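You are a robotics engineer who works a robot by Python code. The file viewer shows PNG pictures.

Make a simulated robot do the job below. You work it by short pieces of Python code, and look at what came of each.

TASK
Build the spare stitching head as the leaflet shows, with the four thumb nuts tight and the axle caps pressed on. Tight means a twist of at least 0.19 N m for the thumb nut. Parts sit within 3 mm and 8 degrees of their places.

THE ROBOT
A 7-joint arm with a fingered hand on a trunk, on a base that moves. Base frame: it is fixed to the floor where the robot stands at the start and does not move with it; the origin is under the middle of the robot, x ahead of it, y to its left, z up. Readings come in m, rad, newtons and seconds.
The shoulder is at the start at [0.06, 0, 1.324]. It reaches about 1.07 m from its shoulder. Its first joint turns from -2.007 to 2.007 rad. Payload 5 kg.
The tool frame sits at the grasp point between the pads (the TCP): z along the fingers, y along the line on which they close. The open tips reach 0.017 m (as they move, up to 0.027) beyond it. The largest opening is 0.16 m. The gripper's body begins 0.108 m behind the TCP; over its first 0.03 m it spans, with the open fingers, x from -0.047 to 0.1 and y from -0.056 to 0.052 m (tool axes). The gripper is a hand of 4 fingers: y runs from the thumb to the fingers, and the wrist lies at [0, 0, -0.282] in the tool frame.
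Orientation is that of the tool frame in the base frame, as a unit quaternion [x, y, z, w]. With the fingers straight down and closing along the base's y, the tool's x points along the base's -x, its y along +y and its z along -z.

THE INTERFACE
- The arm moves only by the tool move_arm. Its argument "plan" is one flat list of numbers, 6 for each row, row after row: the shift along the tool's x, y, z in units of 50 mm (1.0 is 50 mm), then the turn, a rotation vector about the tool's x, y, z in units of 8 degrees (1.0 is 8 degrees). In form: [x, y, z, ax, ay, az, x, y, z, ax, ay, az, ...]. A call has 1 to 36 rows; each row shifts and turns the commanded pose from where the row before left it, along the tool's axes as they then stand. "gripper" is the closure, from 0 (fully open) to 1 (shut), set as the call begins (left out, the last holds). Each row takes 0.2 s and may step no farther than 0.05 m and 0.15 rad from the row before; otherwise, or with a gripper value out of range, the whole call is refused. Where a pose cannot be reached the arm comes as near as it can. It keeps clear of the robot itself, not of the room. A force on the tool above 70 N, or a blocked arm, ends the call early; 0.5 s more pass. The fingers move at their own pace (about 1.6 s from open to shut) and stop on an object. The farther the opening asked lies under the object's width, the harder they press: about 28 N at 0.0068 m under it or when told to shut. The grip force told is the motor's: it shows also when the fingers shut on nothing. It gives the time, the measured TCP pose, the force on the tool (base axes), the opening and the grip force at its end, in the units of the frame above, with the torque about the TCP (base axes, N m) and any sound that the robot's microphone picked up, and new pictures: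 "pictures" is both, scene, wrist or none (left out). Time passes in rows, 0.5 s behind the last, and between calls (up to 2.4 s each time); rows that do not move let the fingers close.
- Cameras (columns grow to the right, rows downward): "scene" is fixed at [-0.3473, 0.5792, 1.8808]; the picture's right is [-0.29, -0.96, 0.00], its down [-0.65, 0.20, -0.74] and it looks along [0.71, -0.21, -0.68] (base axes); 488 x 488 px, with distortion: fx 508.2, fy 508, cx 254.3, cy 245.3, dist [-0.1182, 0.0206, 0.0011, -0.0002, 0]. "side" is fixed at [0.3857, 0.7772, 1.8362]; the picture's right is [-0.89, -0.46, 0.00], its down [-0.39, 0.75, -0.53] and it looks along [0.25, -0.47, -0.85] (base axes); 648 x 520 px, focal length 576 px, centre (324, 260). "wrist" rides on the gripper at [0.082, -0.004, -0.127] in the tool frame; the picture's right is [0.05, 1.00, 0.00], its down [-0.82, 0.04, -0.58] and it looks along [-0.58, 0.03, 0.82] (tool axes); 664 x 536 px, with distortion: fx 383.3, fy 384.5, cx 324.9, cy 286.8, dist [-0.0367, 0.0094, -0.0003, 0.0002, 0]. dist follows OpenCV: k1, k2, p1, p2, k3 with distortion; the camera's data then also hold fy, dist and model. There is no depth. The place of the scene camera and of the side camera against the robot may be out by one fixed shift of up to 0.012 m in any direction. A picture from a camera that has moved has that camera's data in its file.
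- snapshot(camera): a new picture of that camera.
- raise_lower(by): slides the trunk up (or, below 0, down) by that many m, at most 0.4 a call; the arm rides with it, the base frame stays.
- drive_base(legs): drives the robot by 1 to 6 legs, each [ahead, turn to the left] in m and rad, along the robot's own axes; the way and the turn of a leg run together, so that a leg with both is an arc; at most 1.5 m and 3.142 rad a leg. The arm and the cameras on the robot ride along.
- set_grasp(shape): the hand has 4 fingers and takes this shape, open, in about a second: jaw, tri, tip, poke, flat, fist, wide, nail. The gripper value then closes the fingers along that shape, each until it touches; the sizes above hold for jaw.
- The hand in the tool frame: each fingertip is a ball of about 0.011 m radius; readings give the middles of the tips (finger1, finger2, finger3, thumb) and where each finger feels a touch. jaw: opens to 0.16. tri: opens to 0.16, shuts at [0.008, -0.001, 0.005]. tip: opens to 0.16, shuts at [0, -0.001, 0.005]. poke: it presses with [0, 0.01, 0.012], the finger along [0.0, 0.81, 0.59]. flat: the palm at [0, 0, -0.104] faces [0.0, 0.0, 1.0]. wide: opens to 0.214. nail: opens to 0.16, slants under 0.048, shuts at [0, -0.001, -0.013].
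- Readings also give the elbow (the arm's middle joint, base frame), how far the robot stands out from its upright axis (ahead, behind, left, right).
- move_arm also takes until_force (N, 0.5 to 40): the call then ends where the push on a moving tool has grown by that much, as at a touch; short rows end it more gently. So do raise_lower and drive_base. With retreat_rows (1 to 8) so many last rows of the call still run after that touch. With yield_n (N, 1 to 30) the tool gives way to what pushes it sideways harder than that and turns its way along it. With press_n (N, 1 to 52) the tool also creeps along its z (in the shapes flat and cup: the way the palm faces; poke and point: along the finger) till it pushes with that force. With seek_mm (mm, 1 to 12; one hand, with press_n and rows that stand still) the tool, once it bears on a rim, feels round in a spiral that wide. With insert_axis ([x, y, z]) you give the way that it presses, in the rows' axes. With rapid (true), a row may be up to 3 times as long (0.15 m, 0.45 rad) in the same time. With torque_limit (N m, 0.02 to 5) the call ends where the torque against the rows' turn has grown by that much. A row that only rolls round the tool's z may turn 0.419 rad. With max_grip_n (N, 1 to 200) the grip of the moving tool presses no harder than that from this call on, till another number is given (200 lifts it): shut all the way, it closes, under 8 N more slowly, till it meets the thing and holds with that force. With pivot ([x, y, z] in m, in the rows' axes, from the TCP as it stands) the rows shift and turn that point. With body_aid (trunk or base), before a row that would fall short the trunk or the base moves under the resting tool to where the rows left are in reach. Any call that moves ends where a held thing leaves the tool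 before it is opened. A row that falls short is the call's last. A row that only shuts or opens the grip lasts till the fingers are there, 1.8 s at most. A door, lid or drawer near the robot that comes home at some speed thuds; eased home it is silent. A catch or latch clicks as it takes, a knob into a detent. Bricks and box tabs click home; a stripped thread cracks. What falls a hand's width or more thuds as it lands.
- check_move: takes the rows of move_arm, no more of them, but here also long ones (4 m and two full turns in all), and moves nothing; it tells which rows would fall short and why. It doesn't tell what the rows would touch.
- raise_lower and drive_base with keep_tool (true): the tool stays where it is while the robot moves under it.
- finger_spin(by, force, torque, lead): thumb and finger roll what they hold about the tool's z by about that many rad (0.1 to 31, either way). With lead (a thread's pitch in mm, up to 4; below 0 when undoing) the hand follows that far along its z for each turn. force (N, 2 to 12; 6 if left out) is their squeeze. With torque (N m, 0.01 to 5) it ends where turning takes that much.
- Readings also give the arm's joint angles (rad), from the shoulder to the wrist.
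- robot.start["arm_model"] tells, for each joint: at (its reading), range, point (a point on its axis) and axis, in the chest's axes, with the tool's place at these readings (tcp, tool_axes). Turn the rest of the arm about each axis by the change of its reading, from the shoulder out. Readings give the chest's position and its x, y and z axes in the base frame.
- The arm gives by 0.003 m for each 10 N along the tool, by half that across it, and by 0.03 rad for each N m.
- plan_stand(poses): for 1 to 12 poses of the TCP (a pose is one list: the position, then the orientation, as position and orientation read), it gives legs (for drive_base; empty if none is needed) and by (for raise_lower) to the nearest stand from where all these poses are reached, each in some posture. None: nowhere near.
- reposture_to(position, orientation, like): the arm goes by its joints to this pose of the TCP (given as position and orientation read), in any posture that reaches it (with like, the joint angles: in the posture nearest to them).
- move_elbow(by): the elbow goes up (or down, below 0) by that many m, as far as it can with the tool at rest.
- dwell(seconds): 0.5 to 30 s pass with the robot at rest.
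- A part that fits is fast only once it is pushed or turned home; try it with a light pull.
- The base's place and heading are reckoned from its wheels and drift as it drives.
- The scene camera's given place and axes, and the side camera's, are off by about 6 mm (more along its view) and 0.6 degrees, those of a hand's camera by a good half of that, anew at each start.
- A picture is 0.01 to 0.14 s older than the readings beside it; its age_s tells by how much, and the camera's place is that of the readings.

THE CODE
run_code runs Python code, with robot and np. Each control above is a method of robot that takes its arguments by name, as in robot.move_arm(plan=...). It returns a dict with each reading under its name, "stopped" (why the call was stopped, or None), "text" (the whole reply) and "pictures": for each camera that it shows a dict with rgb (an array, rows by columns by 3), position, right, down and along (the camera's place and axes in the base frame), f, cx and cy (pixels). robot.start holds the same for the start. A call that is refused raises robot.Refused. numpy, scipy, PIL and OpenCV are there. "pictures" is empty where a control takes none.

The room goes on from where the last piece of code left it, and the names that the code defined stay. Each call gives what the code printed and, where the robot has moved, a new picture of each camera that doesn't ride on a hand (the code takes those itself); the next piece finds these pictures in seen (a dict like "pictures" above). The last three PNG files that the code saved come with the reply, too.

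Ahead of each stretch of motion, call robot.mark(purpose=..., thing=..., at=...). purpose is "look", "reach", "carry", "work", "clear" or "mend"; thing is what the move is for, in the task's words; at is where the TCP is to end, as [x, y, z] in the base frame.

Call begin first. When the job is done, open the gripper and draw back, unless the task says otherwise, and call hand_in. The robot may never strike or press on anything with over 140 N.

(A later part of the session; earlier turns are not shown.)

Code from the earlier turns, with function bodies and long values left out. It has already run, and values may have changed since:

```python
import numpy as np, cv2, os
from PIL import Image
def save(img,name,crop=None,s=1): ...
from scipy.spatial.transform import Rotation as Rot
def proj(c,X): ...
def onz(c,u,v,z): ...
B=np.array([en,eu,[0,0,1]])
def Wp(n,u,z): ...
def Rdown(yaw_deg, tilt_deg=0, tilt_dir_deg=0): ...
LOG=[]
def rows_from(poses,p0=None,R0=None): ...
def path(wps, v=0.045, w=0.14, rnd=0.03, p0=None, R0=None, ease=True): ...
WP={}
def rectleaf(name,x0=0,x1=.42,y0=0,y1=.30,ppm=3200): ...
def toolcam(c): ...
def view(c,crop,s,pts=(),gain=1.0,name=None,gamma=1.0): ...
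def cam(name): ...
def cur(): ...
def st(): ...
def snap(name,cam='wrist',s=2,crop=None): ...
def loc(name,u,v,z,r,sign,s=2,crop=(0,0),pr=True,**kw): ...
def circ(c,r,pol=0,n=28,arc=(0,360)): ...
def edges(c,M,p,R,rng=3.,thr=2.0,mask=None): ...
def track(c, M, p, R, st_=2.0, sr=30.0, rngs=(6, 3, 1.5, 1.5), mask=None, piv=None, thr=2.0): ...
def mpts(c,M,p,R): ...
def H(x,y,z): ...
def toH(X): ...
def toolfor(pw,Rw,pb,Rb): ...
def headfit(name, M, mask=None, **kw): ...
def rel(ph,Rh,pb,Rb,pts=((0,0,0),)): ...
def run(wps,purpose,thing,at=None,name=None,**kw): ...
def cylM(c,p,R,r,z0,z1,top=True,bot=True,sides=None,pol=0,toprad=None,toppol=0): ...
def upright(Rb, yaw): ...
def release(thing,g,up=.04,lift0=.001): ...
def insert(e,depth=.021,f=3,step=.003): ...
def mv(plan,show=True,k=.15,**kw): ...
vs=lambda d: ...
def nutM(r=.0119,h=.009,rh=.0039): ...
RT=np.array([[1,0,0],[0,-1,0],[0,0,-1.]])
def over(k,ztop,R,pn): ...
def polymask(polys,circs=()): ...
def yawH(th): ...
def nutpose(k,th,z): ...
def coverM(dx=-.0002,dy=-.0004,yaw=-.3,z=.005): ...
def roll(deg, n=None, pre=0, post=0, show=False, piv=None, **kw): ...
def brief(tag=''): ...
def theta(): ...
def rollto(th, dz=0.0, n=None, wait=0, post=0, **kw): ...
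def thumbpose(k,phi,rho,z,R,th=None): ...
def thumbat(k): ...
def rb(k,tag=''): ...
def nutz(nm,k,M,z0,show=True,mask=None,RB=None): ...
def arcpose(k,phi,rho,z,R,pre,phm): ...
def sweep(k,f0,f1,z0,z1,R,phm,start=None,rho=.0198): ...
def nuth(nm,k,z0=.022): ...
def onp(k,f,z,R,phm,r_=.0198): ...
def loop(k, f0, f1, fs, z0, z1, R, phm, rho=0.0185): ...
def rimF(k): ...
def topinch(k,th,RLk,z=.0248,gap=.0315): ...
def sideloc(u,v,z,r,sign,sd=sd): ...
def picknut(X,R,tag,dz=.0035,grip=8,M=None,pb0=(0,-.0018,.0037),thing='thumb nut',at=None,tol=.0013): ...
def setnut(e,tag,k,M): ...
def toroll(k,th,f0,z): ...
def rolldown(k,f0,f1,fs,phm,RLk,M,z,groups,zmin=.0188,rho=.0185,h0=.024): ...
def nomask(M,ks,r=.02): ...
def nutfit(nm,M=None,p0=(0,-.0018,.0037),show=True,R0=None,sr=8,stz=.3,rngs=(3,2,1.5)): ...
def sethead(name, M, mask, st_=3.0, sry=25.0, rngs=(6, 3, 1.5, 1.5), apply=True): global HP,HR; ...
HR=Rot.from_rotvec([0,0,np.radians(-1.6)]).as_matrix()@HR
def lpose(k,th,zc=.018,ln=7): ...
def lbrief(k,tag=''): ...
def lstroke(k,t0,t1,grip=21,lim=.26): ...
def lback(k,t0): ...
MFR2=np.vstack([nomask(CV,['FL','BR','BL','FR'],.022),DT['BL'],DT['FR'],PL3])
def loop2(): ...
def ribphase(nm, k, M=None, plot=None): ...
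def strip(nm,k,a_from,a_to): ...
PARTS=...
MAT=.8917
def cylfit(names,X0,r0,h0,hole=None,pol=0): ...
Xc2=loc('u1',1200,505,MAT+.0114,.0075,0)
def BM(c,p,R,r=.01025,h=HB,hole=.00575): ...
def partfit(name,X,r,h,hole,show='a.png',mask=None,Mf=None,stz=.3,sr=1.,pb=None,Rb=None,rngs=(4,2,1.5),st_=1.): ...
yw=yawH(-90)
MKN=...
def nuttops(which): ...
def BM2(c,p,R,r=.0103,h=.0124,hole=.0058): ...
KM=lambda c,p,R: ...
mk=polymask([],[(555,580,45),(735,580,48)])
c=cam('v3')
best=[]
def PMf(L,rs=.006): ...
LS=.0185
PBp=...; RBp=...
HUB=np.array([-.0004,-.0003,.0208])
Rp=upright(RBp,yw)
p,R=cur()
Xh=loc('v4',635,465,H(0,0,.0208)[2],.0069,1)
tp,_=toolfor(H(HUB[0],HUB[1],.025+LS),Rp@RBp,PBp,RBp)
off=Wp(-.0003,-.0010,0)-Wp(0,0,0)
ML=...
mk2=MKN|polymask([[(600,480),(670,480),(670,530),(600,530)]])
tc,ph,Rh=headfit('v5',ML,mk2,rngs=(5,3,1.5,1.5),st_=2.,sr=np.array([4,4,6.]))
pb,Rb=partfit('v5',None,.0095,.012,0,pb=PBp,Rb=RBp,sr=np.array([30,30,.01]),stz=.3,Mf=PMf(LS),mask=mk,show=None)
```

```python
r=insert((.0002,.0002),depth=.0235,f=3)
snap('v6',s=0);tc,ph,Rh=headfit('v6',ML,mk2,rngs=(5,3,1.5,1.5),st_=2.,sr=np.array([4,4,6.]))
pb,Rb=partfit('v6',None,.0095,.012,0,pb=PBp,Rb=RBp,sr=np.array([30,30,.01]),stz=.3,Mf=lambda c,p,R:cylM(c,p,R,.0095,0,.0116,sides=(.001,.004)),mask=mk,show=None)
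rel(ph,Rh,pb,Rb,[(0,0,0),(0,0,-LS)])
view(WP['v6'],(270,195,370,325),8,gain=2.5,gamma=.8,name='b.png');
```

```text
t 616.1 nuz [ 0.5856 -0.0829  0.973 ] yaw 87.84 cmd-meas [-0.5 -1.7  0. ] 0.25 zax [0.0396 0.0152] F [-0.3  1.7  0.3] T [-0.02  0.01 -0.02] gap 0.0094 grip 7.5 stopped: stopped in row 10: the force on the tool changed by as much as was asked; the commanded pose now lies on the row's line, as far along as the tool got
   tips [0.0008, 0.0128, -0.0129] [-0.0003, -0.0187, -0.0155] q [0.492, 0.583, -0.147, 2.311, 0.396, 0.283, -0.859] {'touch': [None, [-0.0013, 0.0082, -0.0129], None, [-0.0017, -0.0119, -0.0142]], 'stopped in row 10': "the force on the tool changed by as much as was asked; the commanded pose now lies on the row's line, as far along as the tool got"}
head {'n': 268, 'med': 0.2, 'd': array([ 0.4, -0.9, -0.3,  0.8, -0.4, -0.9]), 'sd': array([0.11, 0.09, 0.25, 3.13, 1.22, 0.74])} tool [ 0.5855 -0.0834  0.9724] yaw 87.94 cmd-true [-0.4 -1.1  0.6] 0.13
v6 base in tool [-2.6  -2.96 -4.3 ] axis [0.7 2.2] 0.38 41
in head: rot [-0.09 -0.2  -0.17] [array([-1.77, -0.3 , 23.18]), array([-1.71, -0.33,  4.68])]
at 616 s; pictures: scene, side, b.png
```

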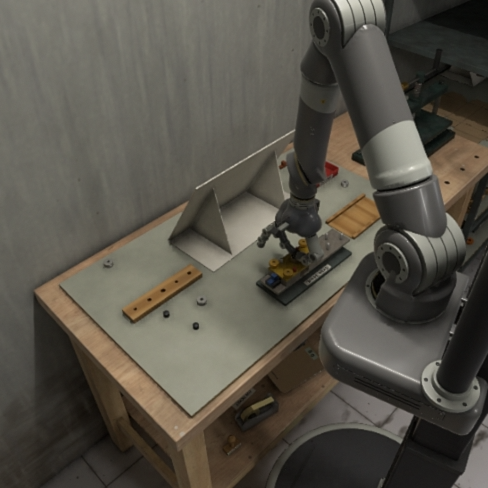

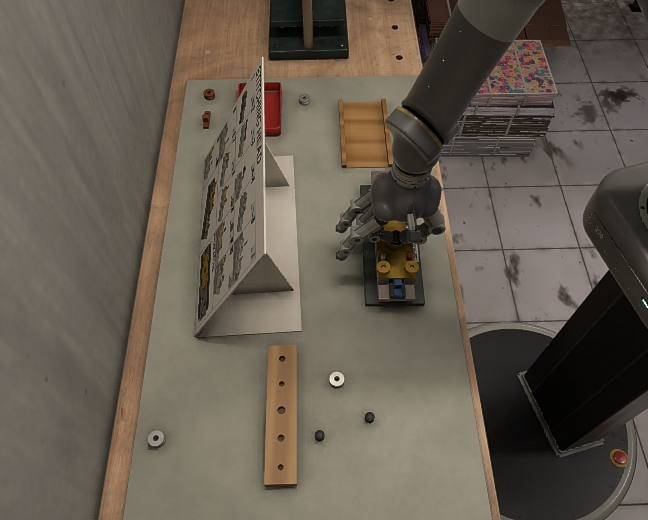

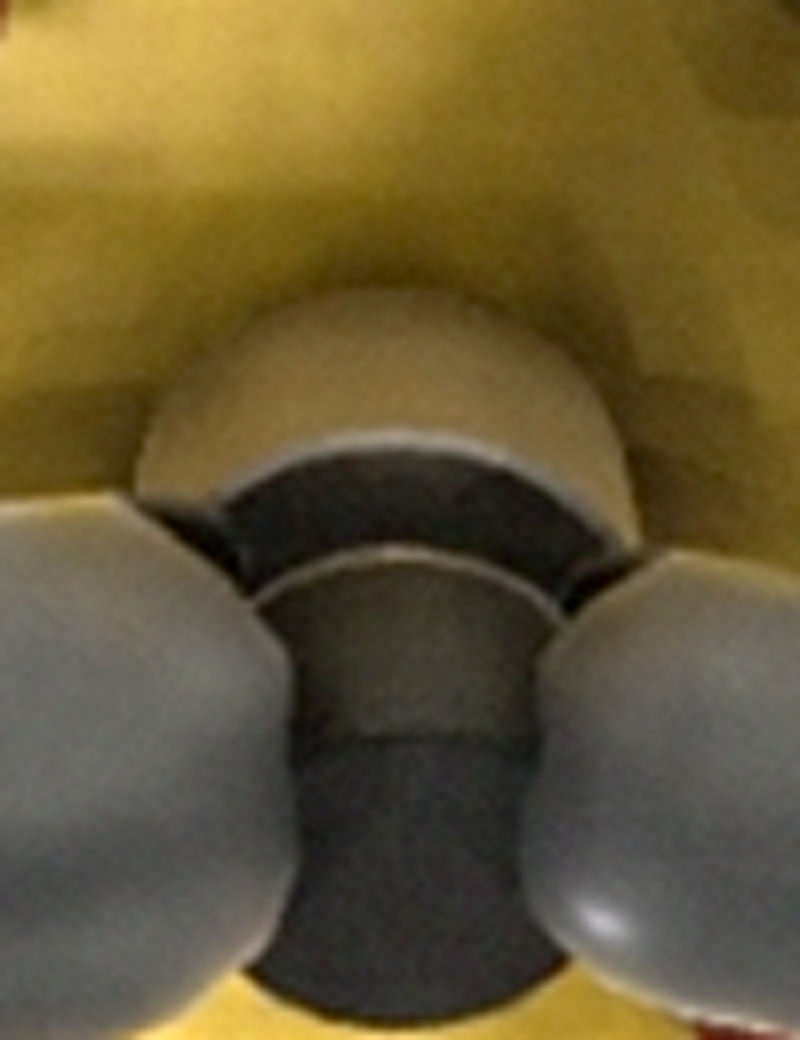

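```python
print(LOG[-1])
snap('v7')
view(WP['v7'],(220,195,420,345),5,gain=2.5,gamma=.8,name='b.png');
```

```text
clock: 616.1
position: [0.5505, 0.2162, 0.973]
orientation: [0.52, 0.854, 0.021, 0.003]
ft_force: [-1.1, 1.3, 0.3]
ft_torque: [-0.02, 0.0, -0.02]
finger_gap: 0.0094
gripper_force: 7.5
shape: nail
fingertips: [[0.03, 0.0948, 0.0044], [0.0008, 0.0128, -0.0129], [-0.0296, 0.0942, 0.0051], [-0.0003, -0.0187, -0.0155]]
touch: [-, [-0.0013, 0.0082, -0.0129], -, [-0.0017, -0.0119, -0.0142]]
joint angles: [0.492, 0.583, -0.147, 2.311, 0.396, 0.283, -0.859]
elbow: [0.4031, 0.2189, 1.6264]
joints allow a turn about the tool's z of: [4.887, -3.491]
trunk travel left (down, up): [-0.932, 0.058]
robot x, y, heading: [0.1211, 0.1146, 0.758]
stands out: [0.495, 0.302, 0.345, 0.345]
chest position: [0.1213, 0.1163, 1.3223]
chest axes: [[0.7257, 0.688, -0.0001], [-0.688, 0.7257, -0.0001], [0.0, 0.0002, 1.0]]
stopped in row 10: the force on the tool changed by as much as was asked; the commanded pose now lies on the row's line, as far along as the tool got
at 616 s; pictures: v7.png, b.png
```

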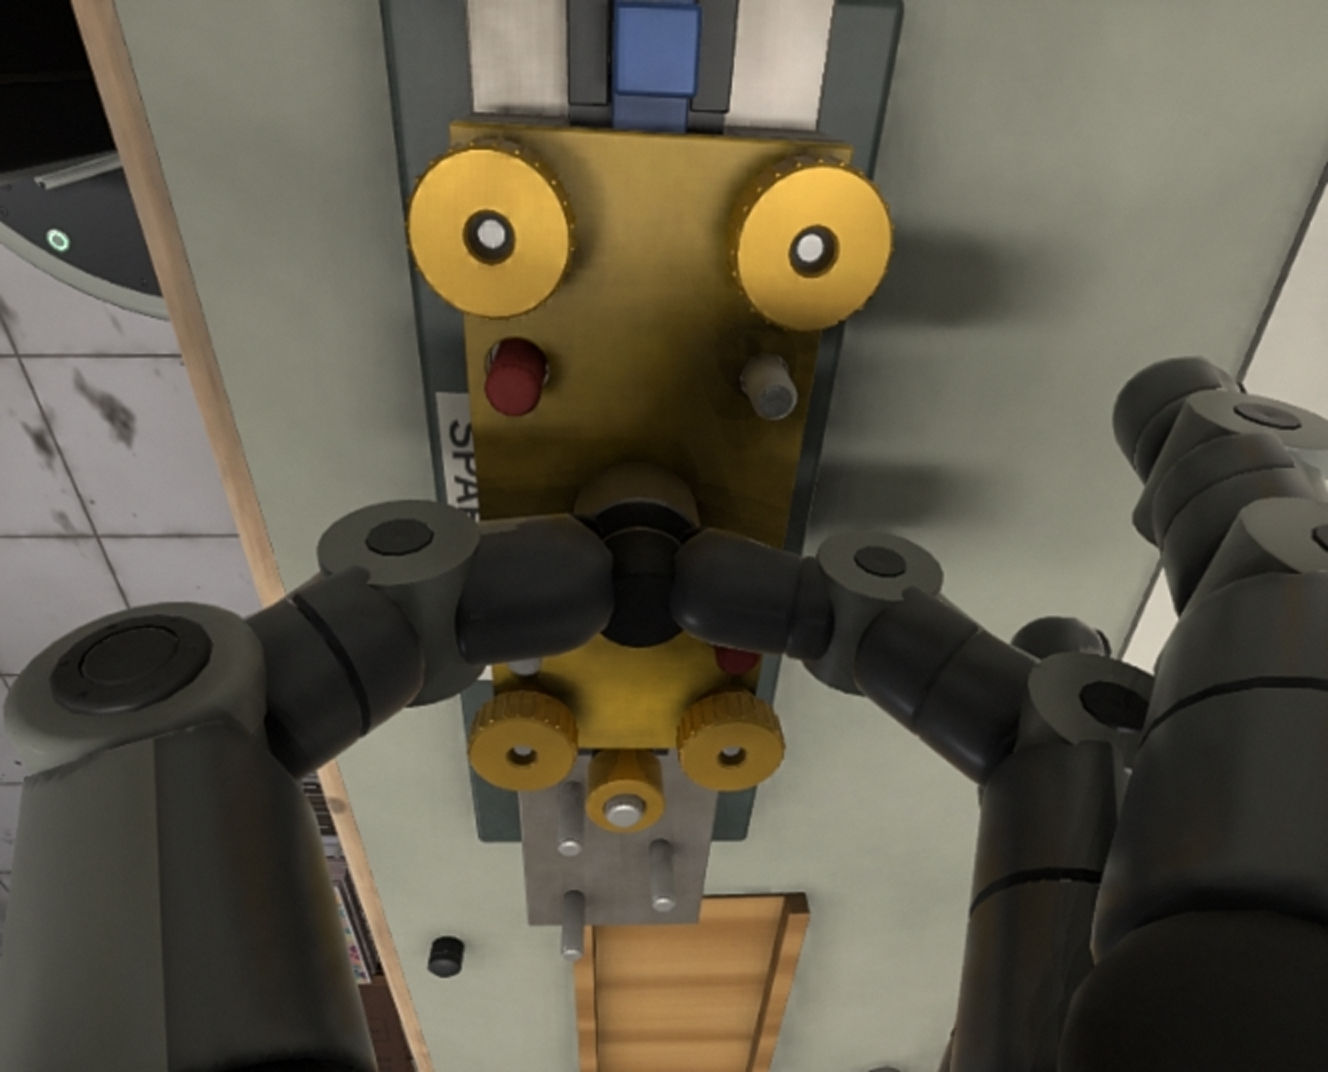

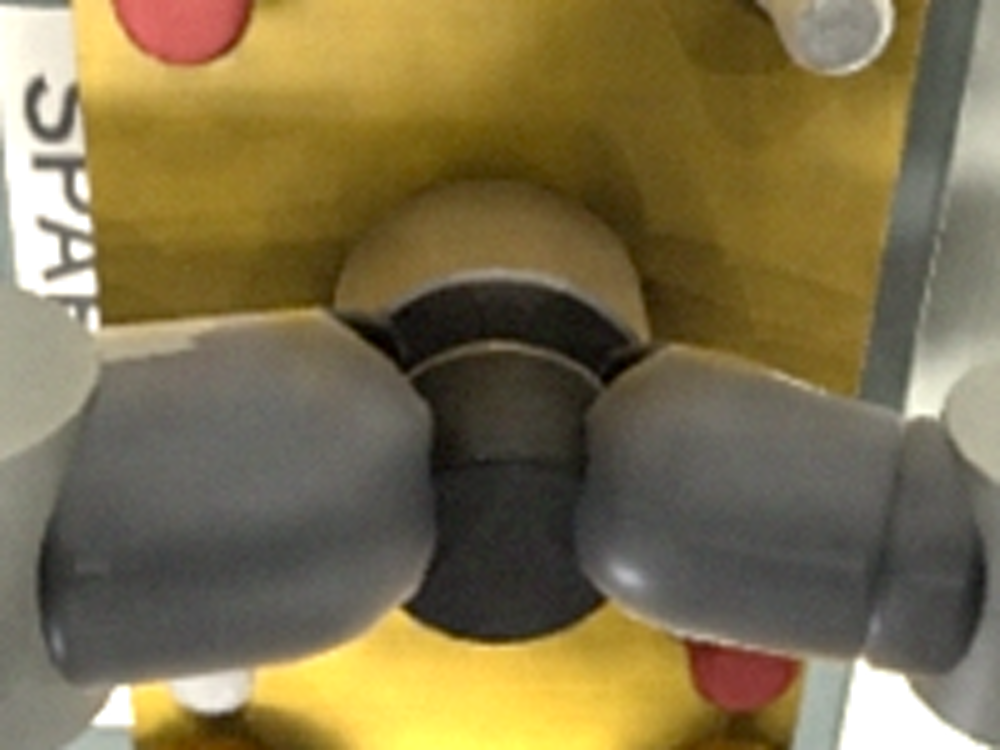

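```python
release('black-headed plug',1-.038/.16,up=.034,lift0=.0005)
st();snap('v8',s=0);tc,ph,Rh=headfit('v8',ML,MKN,rngs=(5,3,1.5,1.5),st_=2.,sr=np.array([4,4,6.]))
c=cam('v8')
for z0 in(.021,.023,.025,.027):
    M=cylM(c,H(0,0,z0),HR,.0095,0,.0116,sides=(.001,.010))
    p_,R_,i=track(c,M,H(0,0,z0),HR,st_=np.array([3,3,.01]),sr=.01,rngs=(5,3,1.5));print(z0,toH(p_)*1000,i['med'])
view(WP['v8'],(270,180,370,300),8,gain=2.5,gamma=.8,name='b.png');
save(seen['side']['rgb'],'a.png',(350,170,440,320),6)
```

```text
t 618.8 nuz [ 0.5851 -0.084   1.0088] yaw 88.00 cmd-meas [ 0.  -0.4 -1.2] 0.06 zax [0.0423 0.0145] F [-0.1  0.3 -0.1] T [-0.   -0.01 -0.02] gap 0.0374 grip 0.0 stopped: None
   tips [0.0002, 0.0295, -0.0119] [0.0002, -0.0314, -0.0138] q [0.429, 0.492, -0.218, 2.325, 0.325, 0.379, -0.833] 
head {'n': 282, 'med': 0.2, 'd': array([ 0.1, -0.8, -1.4, -0.1,  1.3, -1.5]), 'sd': array([0.11, 0.19, 0.32, 3.33, 1.49, 0.85])} tool [ 0.5854 -0.0834  1.007 ] yaw 87.95 cmd-true [-0.3 -1.   0.6] 0.11
0.021 [-1.9324  0.2577 21.    ] 0.19
0.023 [-0.4063  0.4241 23.0001] 0.47
0.025 [ 0.6843  0.3974 25.    ] 0.24
0.027 [ 1.7173  0.3752 26.9999] 0.24
at 619 s; pictures: scene, side, b.png, a.png
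```

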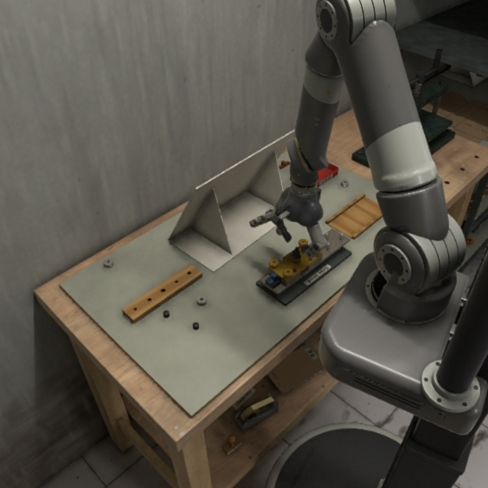

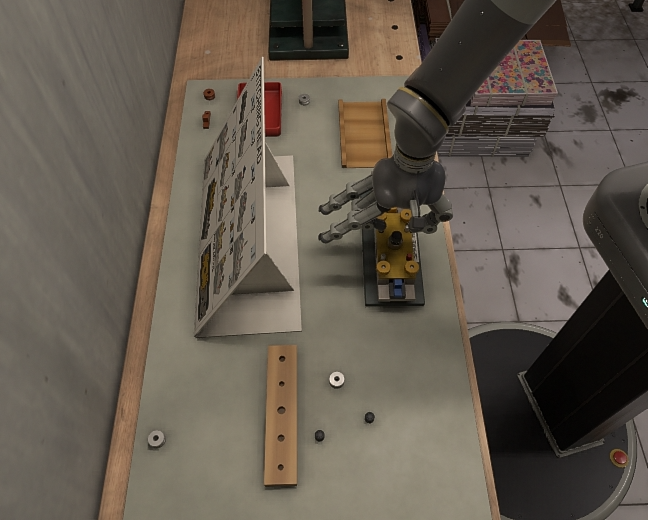

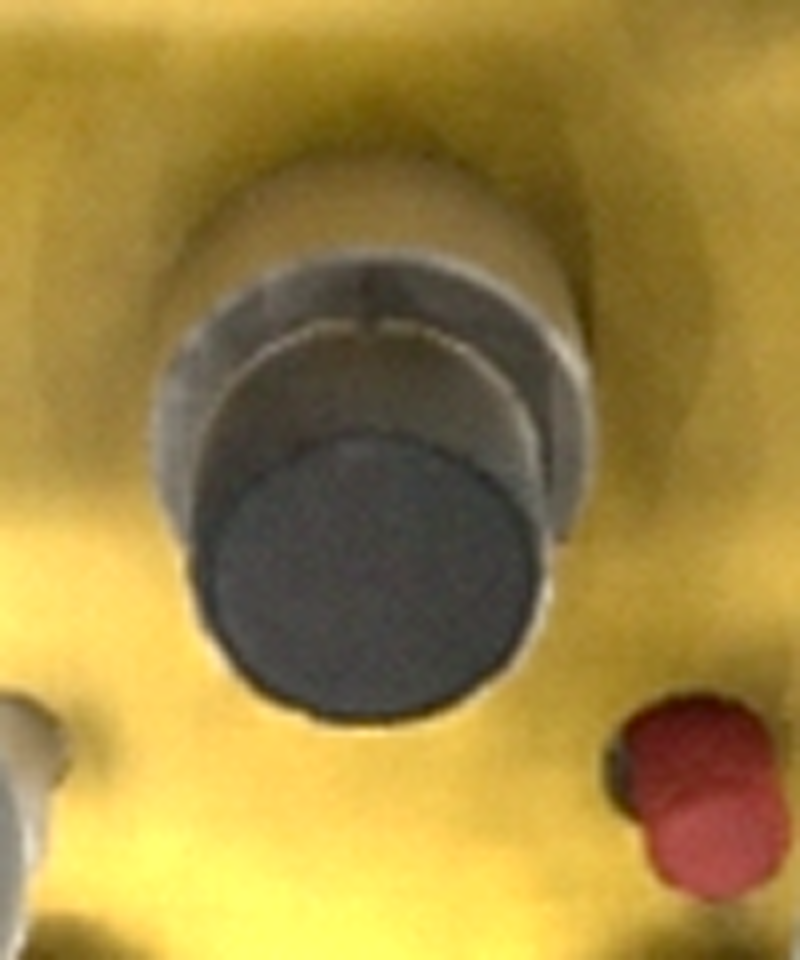

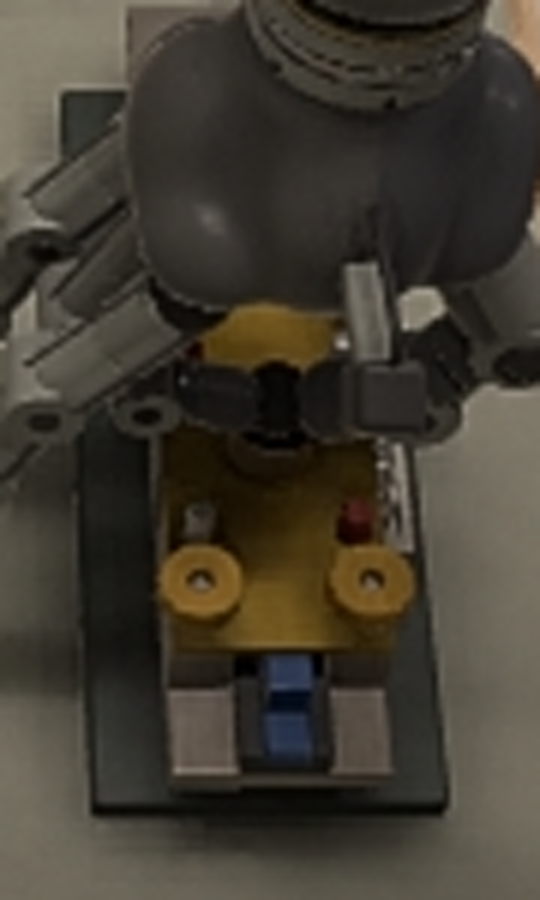

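```python
import os,glob
print(list(WP.keys()))
print(sorted([(os.path.basename(f)) for f in glob.glob('*.png')]))
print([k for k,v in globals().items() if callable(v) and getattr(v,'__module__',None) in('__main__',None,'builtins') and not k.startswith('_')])
```

```text
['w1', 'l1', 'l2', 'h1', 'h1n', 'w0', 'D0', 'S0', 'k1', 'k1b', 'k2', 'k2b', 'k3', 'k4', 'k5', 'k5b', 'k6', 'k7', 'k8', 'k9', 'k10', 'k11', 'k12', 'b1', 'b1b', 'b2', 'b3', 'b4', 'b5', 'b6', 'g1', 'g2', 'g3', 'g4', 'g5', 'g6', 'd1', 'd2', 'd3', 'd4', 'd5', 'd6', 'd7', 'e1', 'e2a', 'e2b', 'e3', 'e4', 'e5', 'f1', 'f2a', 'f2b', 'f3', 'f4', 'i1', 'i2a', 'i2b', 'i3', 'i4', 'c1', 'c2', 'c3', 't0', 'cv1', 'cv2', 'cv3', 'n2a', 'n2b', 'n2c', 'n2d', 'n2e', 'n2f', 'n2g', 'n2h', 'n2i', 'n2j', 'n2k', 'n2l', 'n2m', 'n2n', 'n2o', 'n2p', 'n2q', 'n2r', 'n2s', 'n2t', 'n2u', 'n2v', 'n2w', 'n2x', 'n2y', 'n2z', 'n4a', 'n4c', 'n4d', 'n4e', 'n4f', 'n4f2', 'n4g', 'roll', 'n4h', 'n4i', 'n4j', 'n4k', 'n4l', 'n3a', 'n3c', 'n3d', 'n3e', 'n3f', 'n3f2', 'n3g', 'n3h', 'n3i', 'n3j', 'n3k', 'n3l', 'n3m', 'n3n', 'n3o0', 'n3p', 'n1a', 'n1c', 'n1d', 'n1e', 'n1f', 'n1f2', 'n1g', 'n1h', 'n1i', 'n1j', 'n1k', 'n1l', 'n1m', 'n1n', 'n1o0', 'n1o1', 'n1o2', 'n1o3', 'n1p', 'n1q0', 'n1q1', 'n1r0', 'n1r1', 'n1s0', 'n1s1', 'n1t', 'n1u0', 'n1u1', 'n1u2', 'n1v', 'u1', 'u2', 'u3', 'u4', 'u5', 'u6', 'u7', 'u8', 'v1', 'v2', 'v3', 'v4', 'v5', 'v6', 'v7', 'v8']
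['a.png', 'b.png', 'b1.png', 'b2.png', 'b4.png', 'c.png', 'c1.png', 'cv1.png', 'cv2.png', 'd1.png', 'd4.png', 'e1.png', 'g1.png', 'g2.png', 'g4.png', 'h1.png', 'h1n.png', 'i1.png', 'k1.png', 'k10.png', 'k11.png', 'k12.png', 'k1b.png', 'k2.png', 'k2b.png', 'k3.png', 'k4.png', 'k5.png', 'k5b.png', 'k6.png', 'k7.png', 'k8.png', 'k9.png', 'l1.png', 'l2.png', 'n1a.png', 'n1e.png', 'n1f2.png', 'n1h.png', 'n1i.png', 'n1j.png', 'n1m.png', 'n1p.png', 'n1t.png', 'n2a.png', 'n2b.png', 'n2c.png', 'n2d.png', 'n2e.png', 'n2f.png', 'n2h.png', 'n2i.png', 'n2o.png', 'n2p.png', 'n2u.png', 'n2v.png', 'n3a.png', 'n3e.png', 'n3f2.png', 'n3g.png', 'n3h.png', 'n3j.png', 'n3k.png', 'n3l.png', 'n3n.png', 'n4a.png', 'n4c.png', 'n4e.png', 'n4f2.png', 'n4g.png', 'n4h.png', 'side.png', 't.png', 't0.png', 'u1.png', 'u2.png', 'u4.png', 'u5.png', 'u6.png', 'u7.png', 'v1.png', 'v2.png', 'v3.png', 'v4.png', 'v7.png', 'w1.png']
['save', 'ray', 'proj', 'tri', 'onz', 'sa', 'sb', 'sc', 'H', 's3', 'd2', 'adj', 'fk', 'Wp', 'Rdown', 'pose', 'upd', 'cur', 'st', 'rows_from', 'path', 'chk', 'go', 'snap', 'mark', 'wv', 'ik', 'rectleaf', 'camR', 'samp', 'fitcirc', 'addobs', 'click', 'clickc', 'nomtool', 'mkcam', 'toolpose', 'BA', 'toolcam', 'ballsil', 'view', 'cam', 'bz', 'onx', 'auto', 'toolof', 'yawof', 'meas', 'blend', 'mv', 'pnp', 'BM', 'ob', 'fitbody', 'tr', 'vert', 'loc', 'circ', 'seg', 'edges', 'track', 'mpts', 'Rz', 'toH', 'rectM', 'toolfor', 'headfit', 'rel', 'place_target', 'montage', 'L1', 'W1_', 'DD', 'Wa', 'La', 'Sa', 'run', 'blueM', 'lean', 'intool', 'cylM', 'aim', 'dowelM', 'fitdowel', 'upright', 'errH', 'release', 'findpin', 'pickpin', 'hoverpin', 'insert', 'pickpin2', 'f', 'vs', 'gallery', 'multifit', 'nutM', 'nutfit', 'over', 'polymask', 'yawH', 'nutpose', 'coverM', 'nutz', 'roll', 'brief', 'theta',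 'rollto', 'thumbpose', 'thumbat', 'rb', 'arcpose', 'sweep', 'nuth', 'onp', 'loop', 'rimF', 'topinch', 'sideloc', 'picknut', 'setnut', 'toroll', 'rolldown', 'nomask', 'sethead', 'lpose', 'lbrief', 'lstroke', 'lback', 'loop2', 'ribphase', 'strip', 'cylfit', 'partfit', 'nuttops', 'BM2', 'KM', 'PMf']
at 619 s; pictures: none, as the robot has not moved
```

```python
save(WP['l1']['rgb'],'a.png',s=2);save(WP['l2']['rgb'],'b.png',s=2)
```

```text
at 619 s; pictures: a.png, b.png
```

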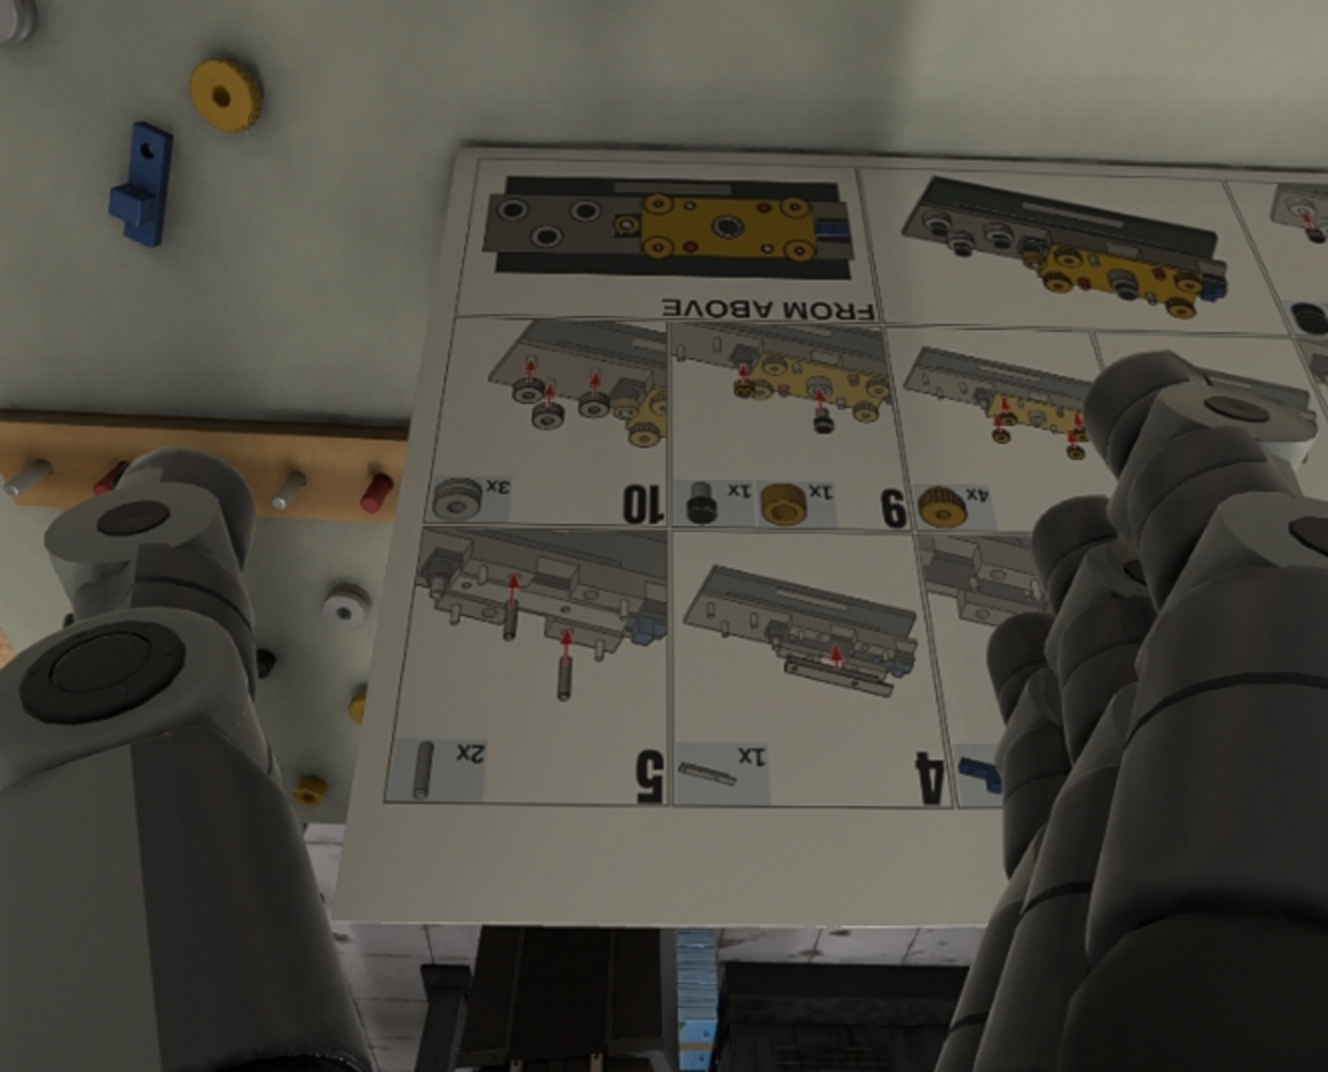

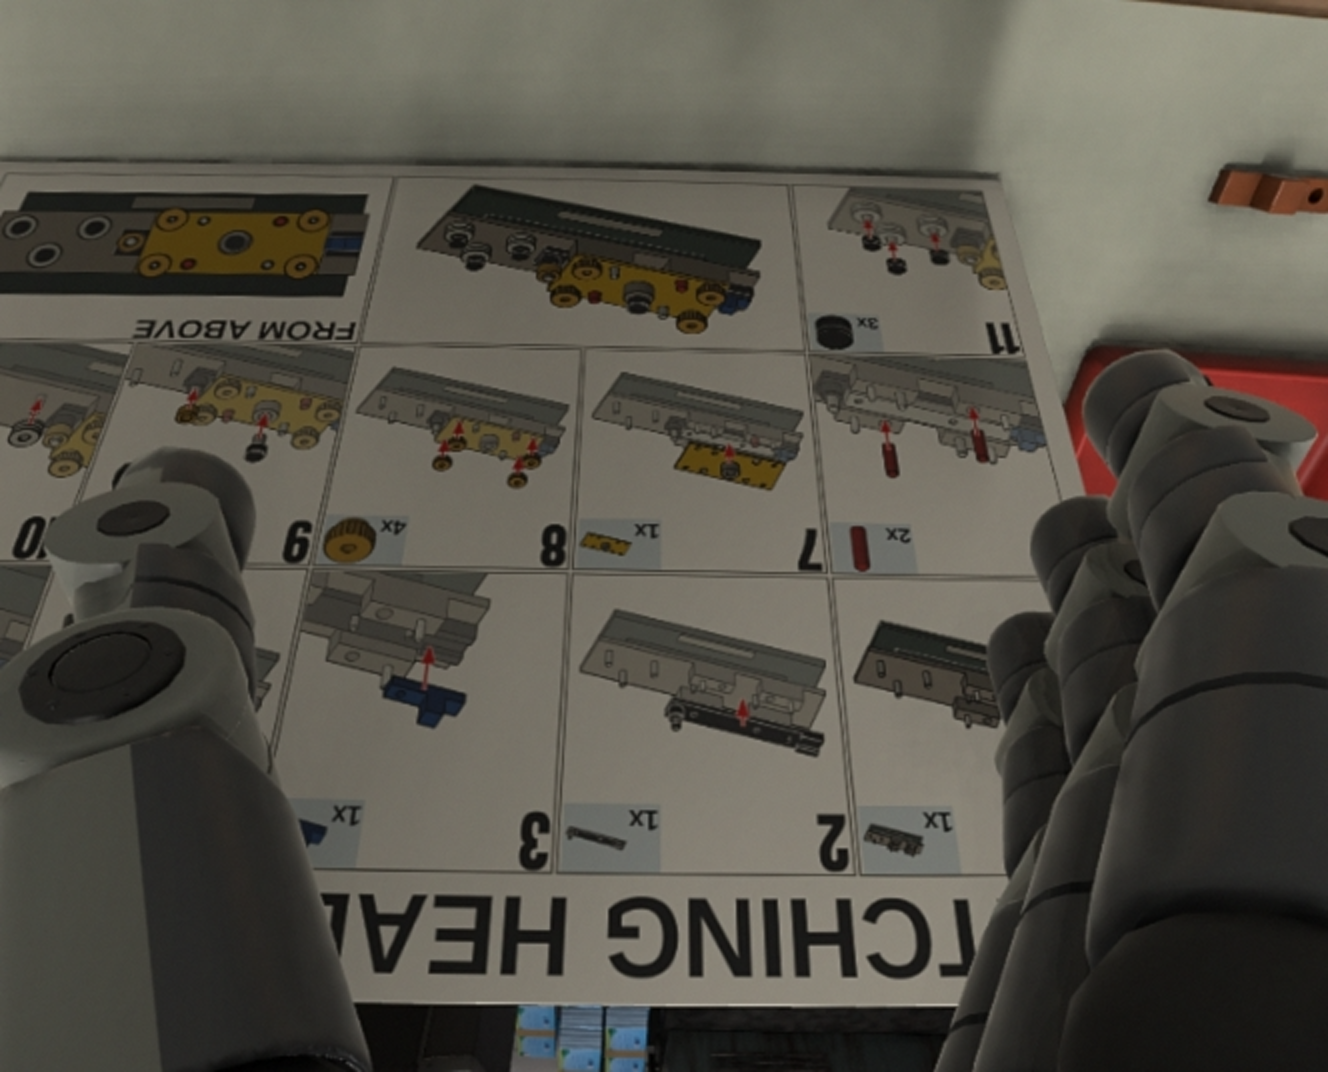

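```python
a=rectleaf('l2',.085,.255,.19,.30,7000);Image.fromarray(a).save('a.png')
b=rectleaf('l1',.085,.255,.19,.30,7000);Image.fromarray(b).save('b.png')
c_=rectleaf('l2',.0,.10,.19,.30,8000);Image.fromarray(c_).save('c.png')
```

```text
at 619 s; pictures: a.png, b.png, c.png
```

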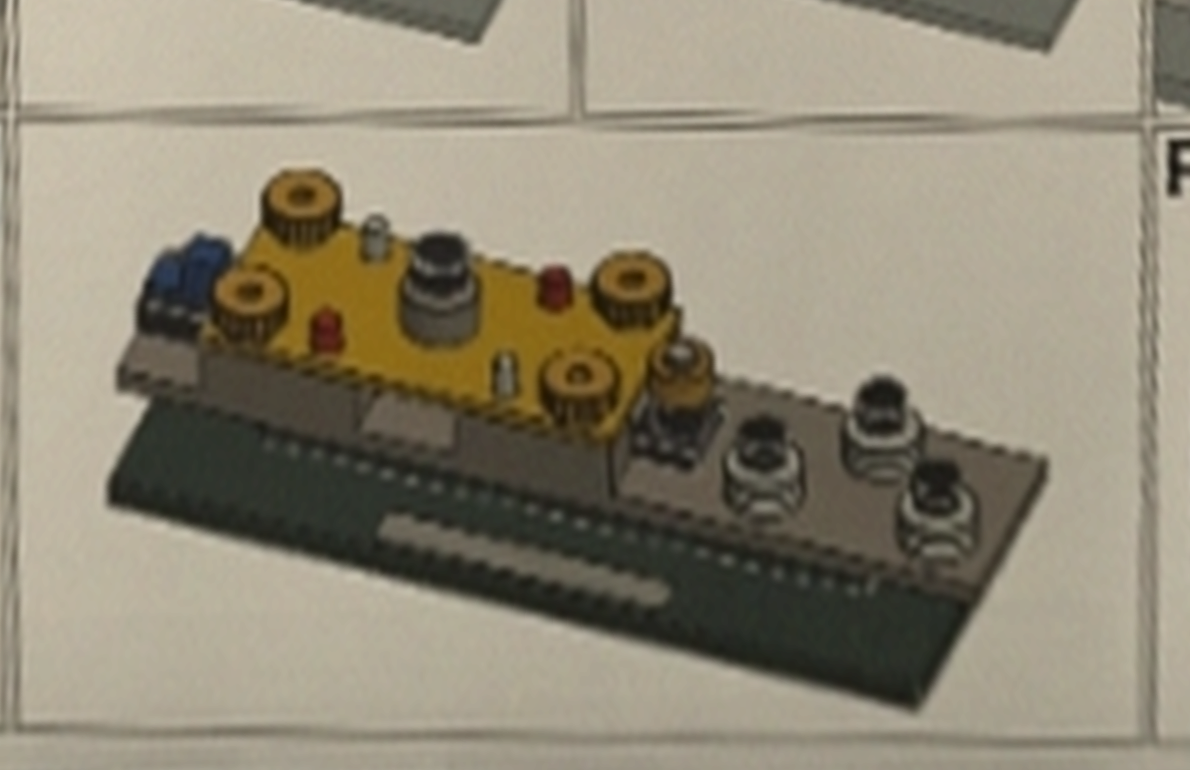

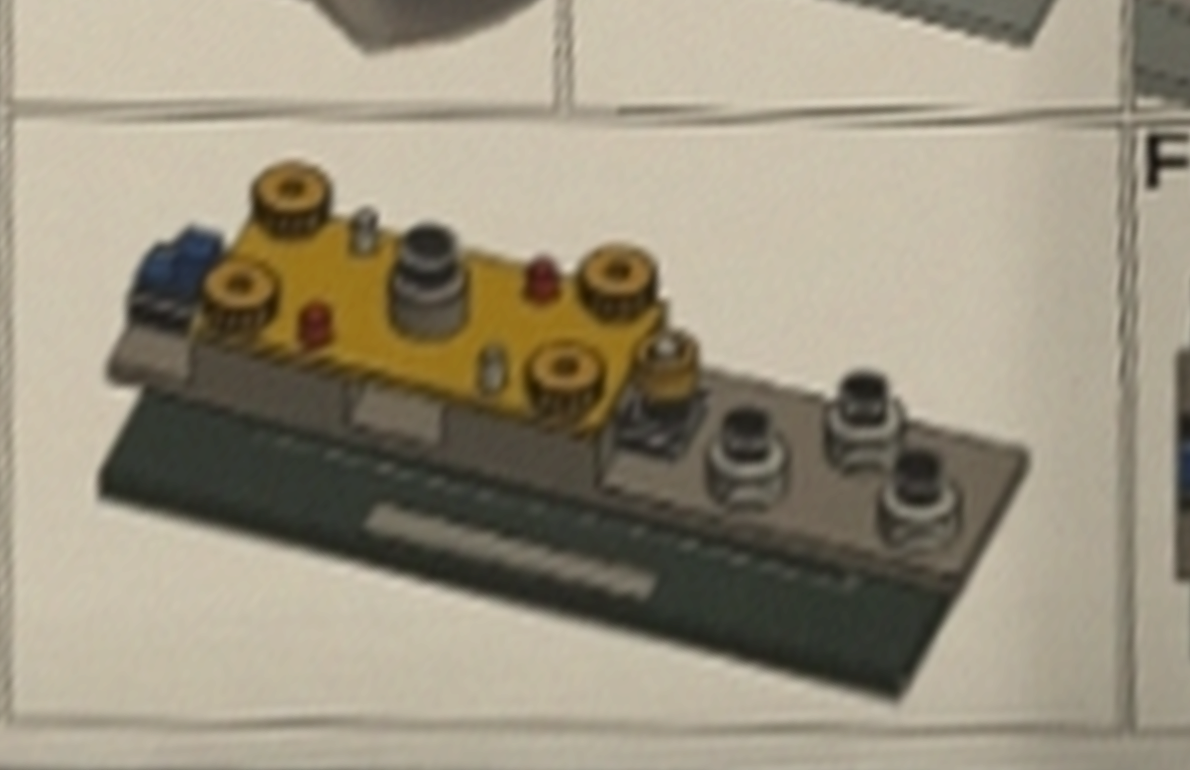

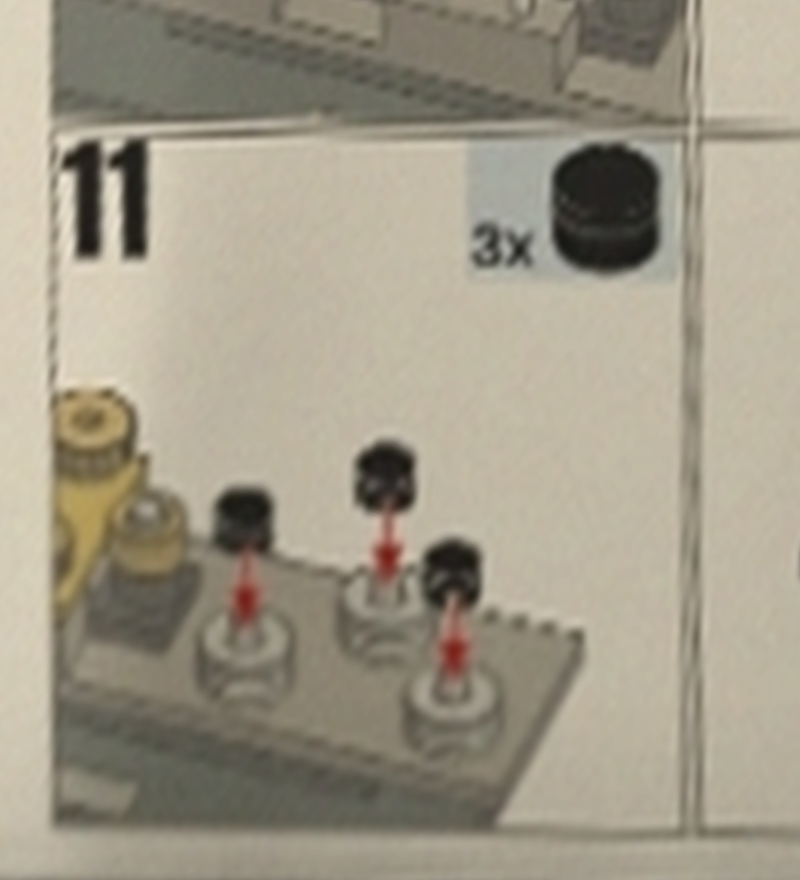

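```python
def handpts(gap=.038):
    P=[]
    for x in(-.03,.03):
        P+=[(x,.125,-.0153,.012),(x,.095,.004,.012),(x,.11,-.045,.015),(x,.09,-.07,.015),(x,.06,-.1,.016)]
    g=gap/2
    P+=[(0,g+.009,-.012,.011),(0,g+.034,-.016,.013),(0,g+.05,-.05,.014),(0,-g-.013,-.014,.013),(0,-g-.045,-.018,.015),(0,-g-.06,-.06,.018)]
    P+=[(0,0,-.14,.062),(0,0,-.19,.06),(0,0,-.24,.05),(0,0,-.29,.055),(.088,-.004,-.135,.022),(.06,0,-.16,.02)]
    return np.array(P)
def boxd(q,lo,hi): return np.linalg.norm(np.maximum(np.maximum(np.array(lo)-q,q-np.array(hi)),0),axis=-1)
OBS={'leaflet':((.77,-.365,.89),(.95,.06,1.16)),'leafbase':((.755,-.365,.89),(.95,.06,.894)),'block':((.766,.085,.89),(.816,.32,.9075)),'wall':((1.075,-2,0),(1.2,2,3)),'stand':((.525,-.25,.89),(.643,.03,.905)),'rack':((.54,-.52,.89),(.655,-.325,.91)),'tray':((.79,-.60,.89),(.895,-.405,.915))}
def clear(wps,gap=.038,p0=None,R0=None,skip=(),**kw):
    p,R=cur() if p0 is None else (p0,R0);hp=handpts(gap);res={}
    for row in np.array(path(wps,p0=p,R0=R,**kw)).reshape(-1,6):
        for _ in range(3):
            p=p+R@row[:3]*.05/3;R=R@Rot.from_rotvec(row[3:]*np.radians(8)/3).as_matrix()
            X=p+hp[:,:3]@R.T;q=X@B.T;h=toH(X)
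            ds={k:boxd(q,*v)-hp[:,3] for k,v in OBS.items()}
            ds['head']=boxd(h,(-.072,-.038,-.06),(.11,.038,.022))-hp[:,3];ds['plug']=boxd(h,(-.01,-.01,0),(.01,.01,.038))-hp[:,3];ds['bush']=boxd(h,(-.095,-.011,-.02),(-.07,.011,.018))-hp[:,3]
            for k,X_ in LOOSE.items():
                if k not in skip: d=q-B@X_;ds[k]=np.hypot(np.maximum(np.hypot(d[:,0],d[:,1])-(.0125 if k[0]=='r' else .008),0),np.maximum(d[:,2],0))-hp[:,3]
            for k,d in ds.items(): res[k]=min(res.get(k,9),d.min())
    print({k:round(v*1000) for k,v in res.items() if v<.05})
PARTS['r2']=Wp(.993,.237,MAT+.014);PARTS['r3']=Wp(.742,-.532,MAT+.014);PARTS['c2']=Xc2
LOOSE={k:PARTS[k] for k in('r1','r2','r3','c1','c2','c3')}
# r3 and c1 from the recent pictures
for nm,(u,v),(u2,v2) in(('u5',(887,968),(440,763)),('u6',(893,1038),(411,838)),('v4',(868,1036),(458,895))):
    c=cam(nm);print(nm,'r3',B@onz(c,u/2,v/2,MAT+.014),'c1',B@onz(c,u2/2,v2/2,MAT+.0114))
R1=Rdown(8);g1=np.r_[PARTS['r1'][:2],MAT]-R1@[0,-.0024,0]
wps=[(Wp(.595,-.02,1.022),Rdown(70)),(Wp(.67,.135,1.0),Rdown(14)),(g1+[0,0,.06],R1),(g1+[0,0,.036],R1)]
clear(wps+[(g1,R1)],skip=('r1',))
```

```text
u5 r3 [ 0.7397 -0.5305  0.9057] c1 [ 0.4942 -0.3614  0.9031]
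u6 r3 [ 0.7402 -0.5315  0.9057] c1 [ 0.4949 -0.3618  0.9031]
v4 r3 [ 0.7396 -0.532   0.9057] c1 [ 0.4942 -0.3625  0.9031]
{'leaflet': 2, 'leafbase': -8, 'block': 25, 'stand': 38, 'head': 33, 'plug': 22, 'c2': 31, 'c3': 25}
at 619 s; pictures: none, as the robot has not moved
```

```python
PARTS['r3']=Wp(.740,-.5315,MAT+.014);PARTS['c1']=Wp(.4945,-.362,MAT+.0114);LOOSE={k:PARTS[k] for k in('r1','r2','r3','c1','c2','c3')}
R1=Rdown(-2);g1=np.r_[PARTS['r1'][:2],MAT]-R1@[0,-.0024,0]
wps=[(Wp(.59,-.02,1.025),Rdown(68)),(Wp(.64,.115,1.01),Rdown(12)),(g1+[0,0,.065],R1),(g1+[0,0,.036],R1)]
clear(wps,skip=('r1',),rnd=.04)
clear([(g1,R1)],p0=g1+[0,0,.036],R0=R1,skip=('r1',))
print(robot.check_move(plan=path(wps,rnd=.04))['text'][:400])
```

```text
{'leaflet': 21, 'leafbase': 24, 'block': 42, 'stand': 28, 'head': 18, 'plug': 23, 'c3': 39}
{'leaflet': 30, 'leafbase': 18, 'block': 42, 'stand': 9, 'head': 27, 'c2': 31, 'c3': 20}
every row is in reach
fingertips at the last pose, as now bent (base frame): [[0.62, 0.374, 0.943], [0.549, 0.445, 0.94], [0.567, 0.346, 0.943], [0.521, 0.499, 0.942]]
at 619 s; pictures: scene, side
```

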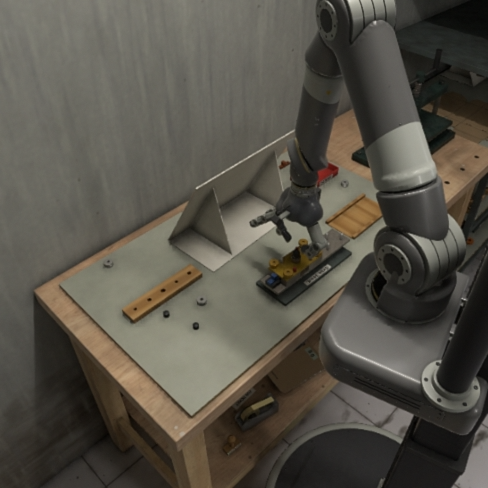

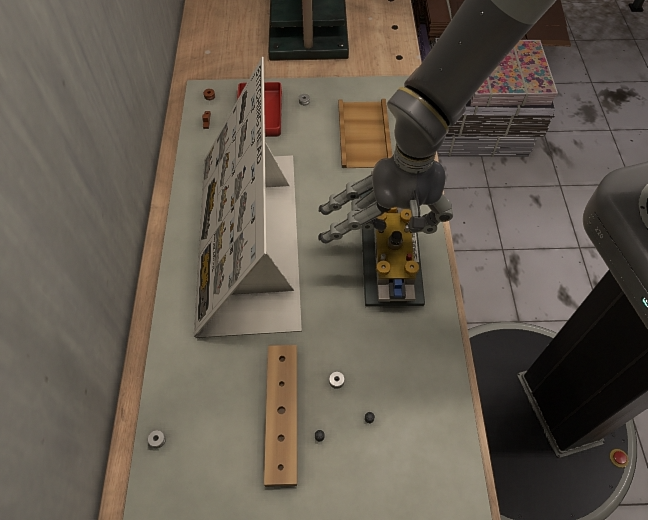

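```python
R1=Rdown(0);g1=np.r_[PARTS['r1'][:2],MAT]-R1@[0,-.0024,0]
wps=[(Wp(.59,-.02,1.025),Rdown(68)),(Wp(.64,.115,1.01),Rdown(12)),(g1+[0,0,.065],R1),(g1+[0,0,.034],R1)]
r=run(wps,'reach','grey roller',at=g1,name='r1a',rnd=.04)
print(r['fingertips'])
c=cam('r1a');m=proj(c,PARTS['r1'])
view(WP['r1a'],(m[0]-45,m[1]-50,m[0]+45,m[1]+40),10,[(m,(255,0,0))],gain=1.5,gamma=.85,name='a.png');
```

```text
t 622.0 nuz [0.6973 0.1447 0.9259] yaw -0.18 cmd-meas [ 0.8  0.9 -0.2] 0.18 zax [-0.0005 -0.0019] F [-0.2  0.3 -0.3] T [-0.03 -0.04  0.01] gap 0.0374 grip 0.0 stopped: None
   tips [0.0002, 0.0295, -0.0119] [0.0002, -0.0314, -0.0138] q [-0.419, 0.922, -0.562, 1.963, 0.794, 0.63, 0.831] 
[[0.0296, 0.1245, -0.0149], [0.0002, 0.0295, -0.0119], [-0.0296, 0.1248, -0.0159], [0.0002, -0.0314, -0.0138]]
at 622 s; pictures: scene, side, r1a.png, a.png
```

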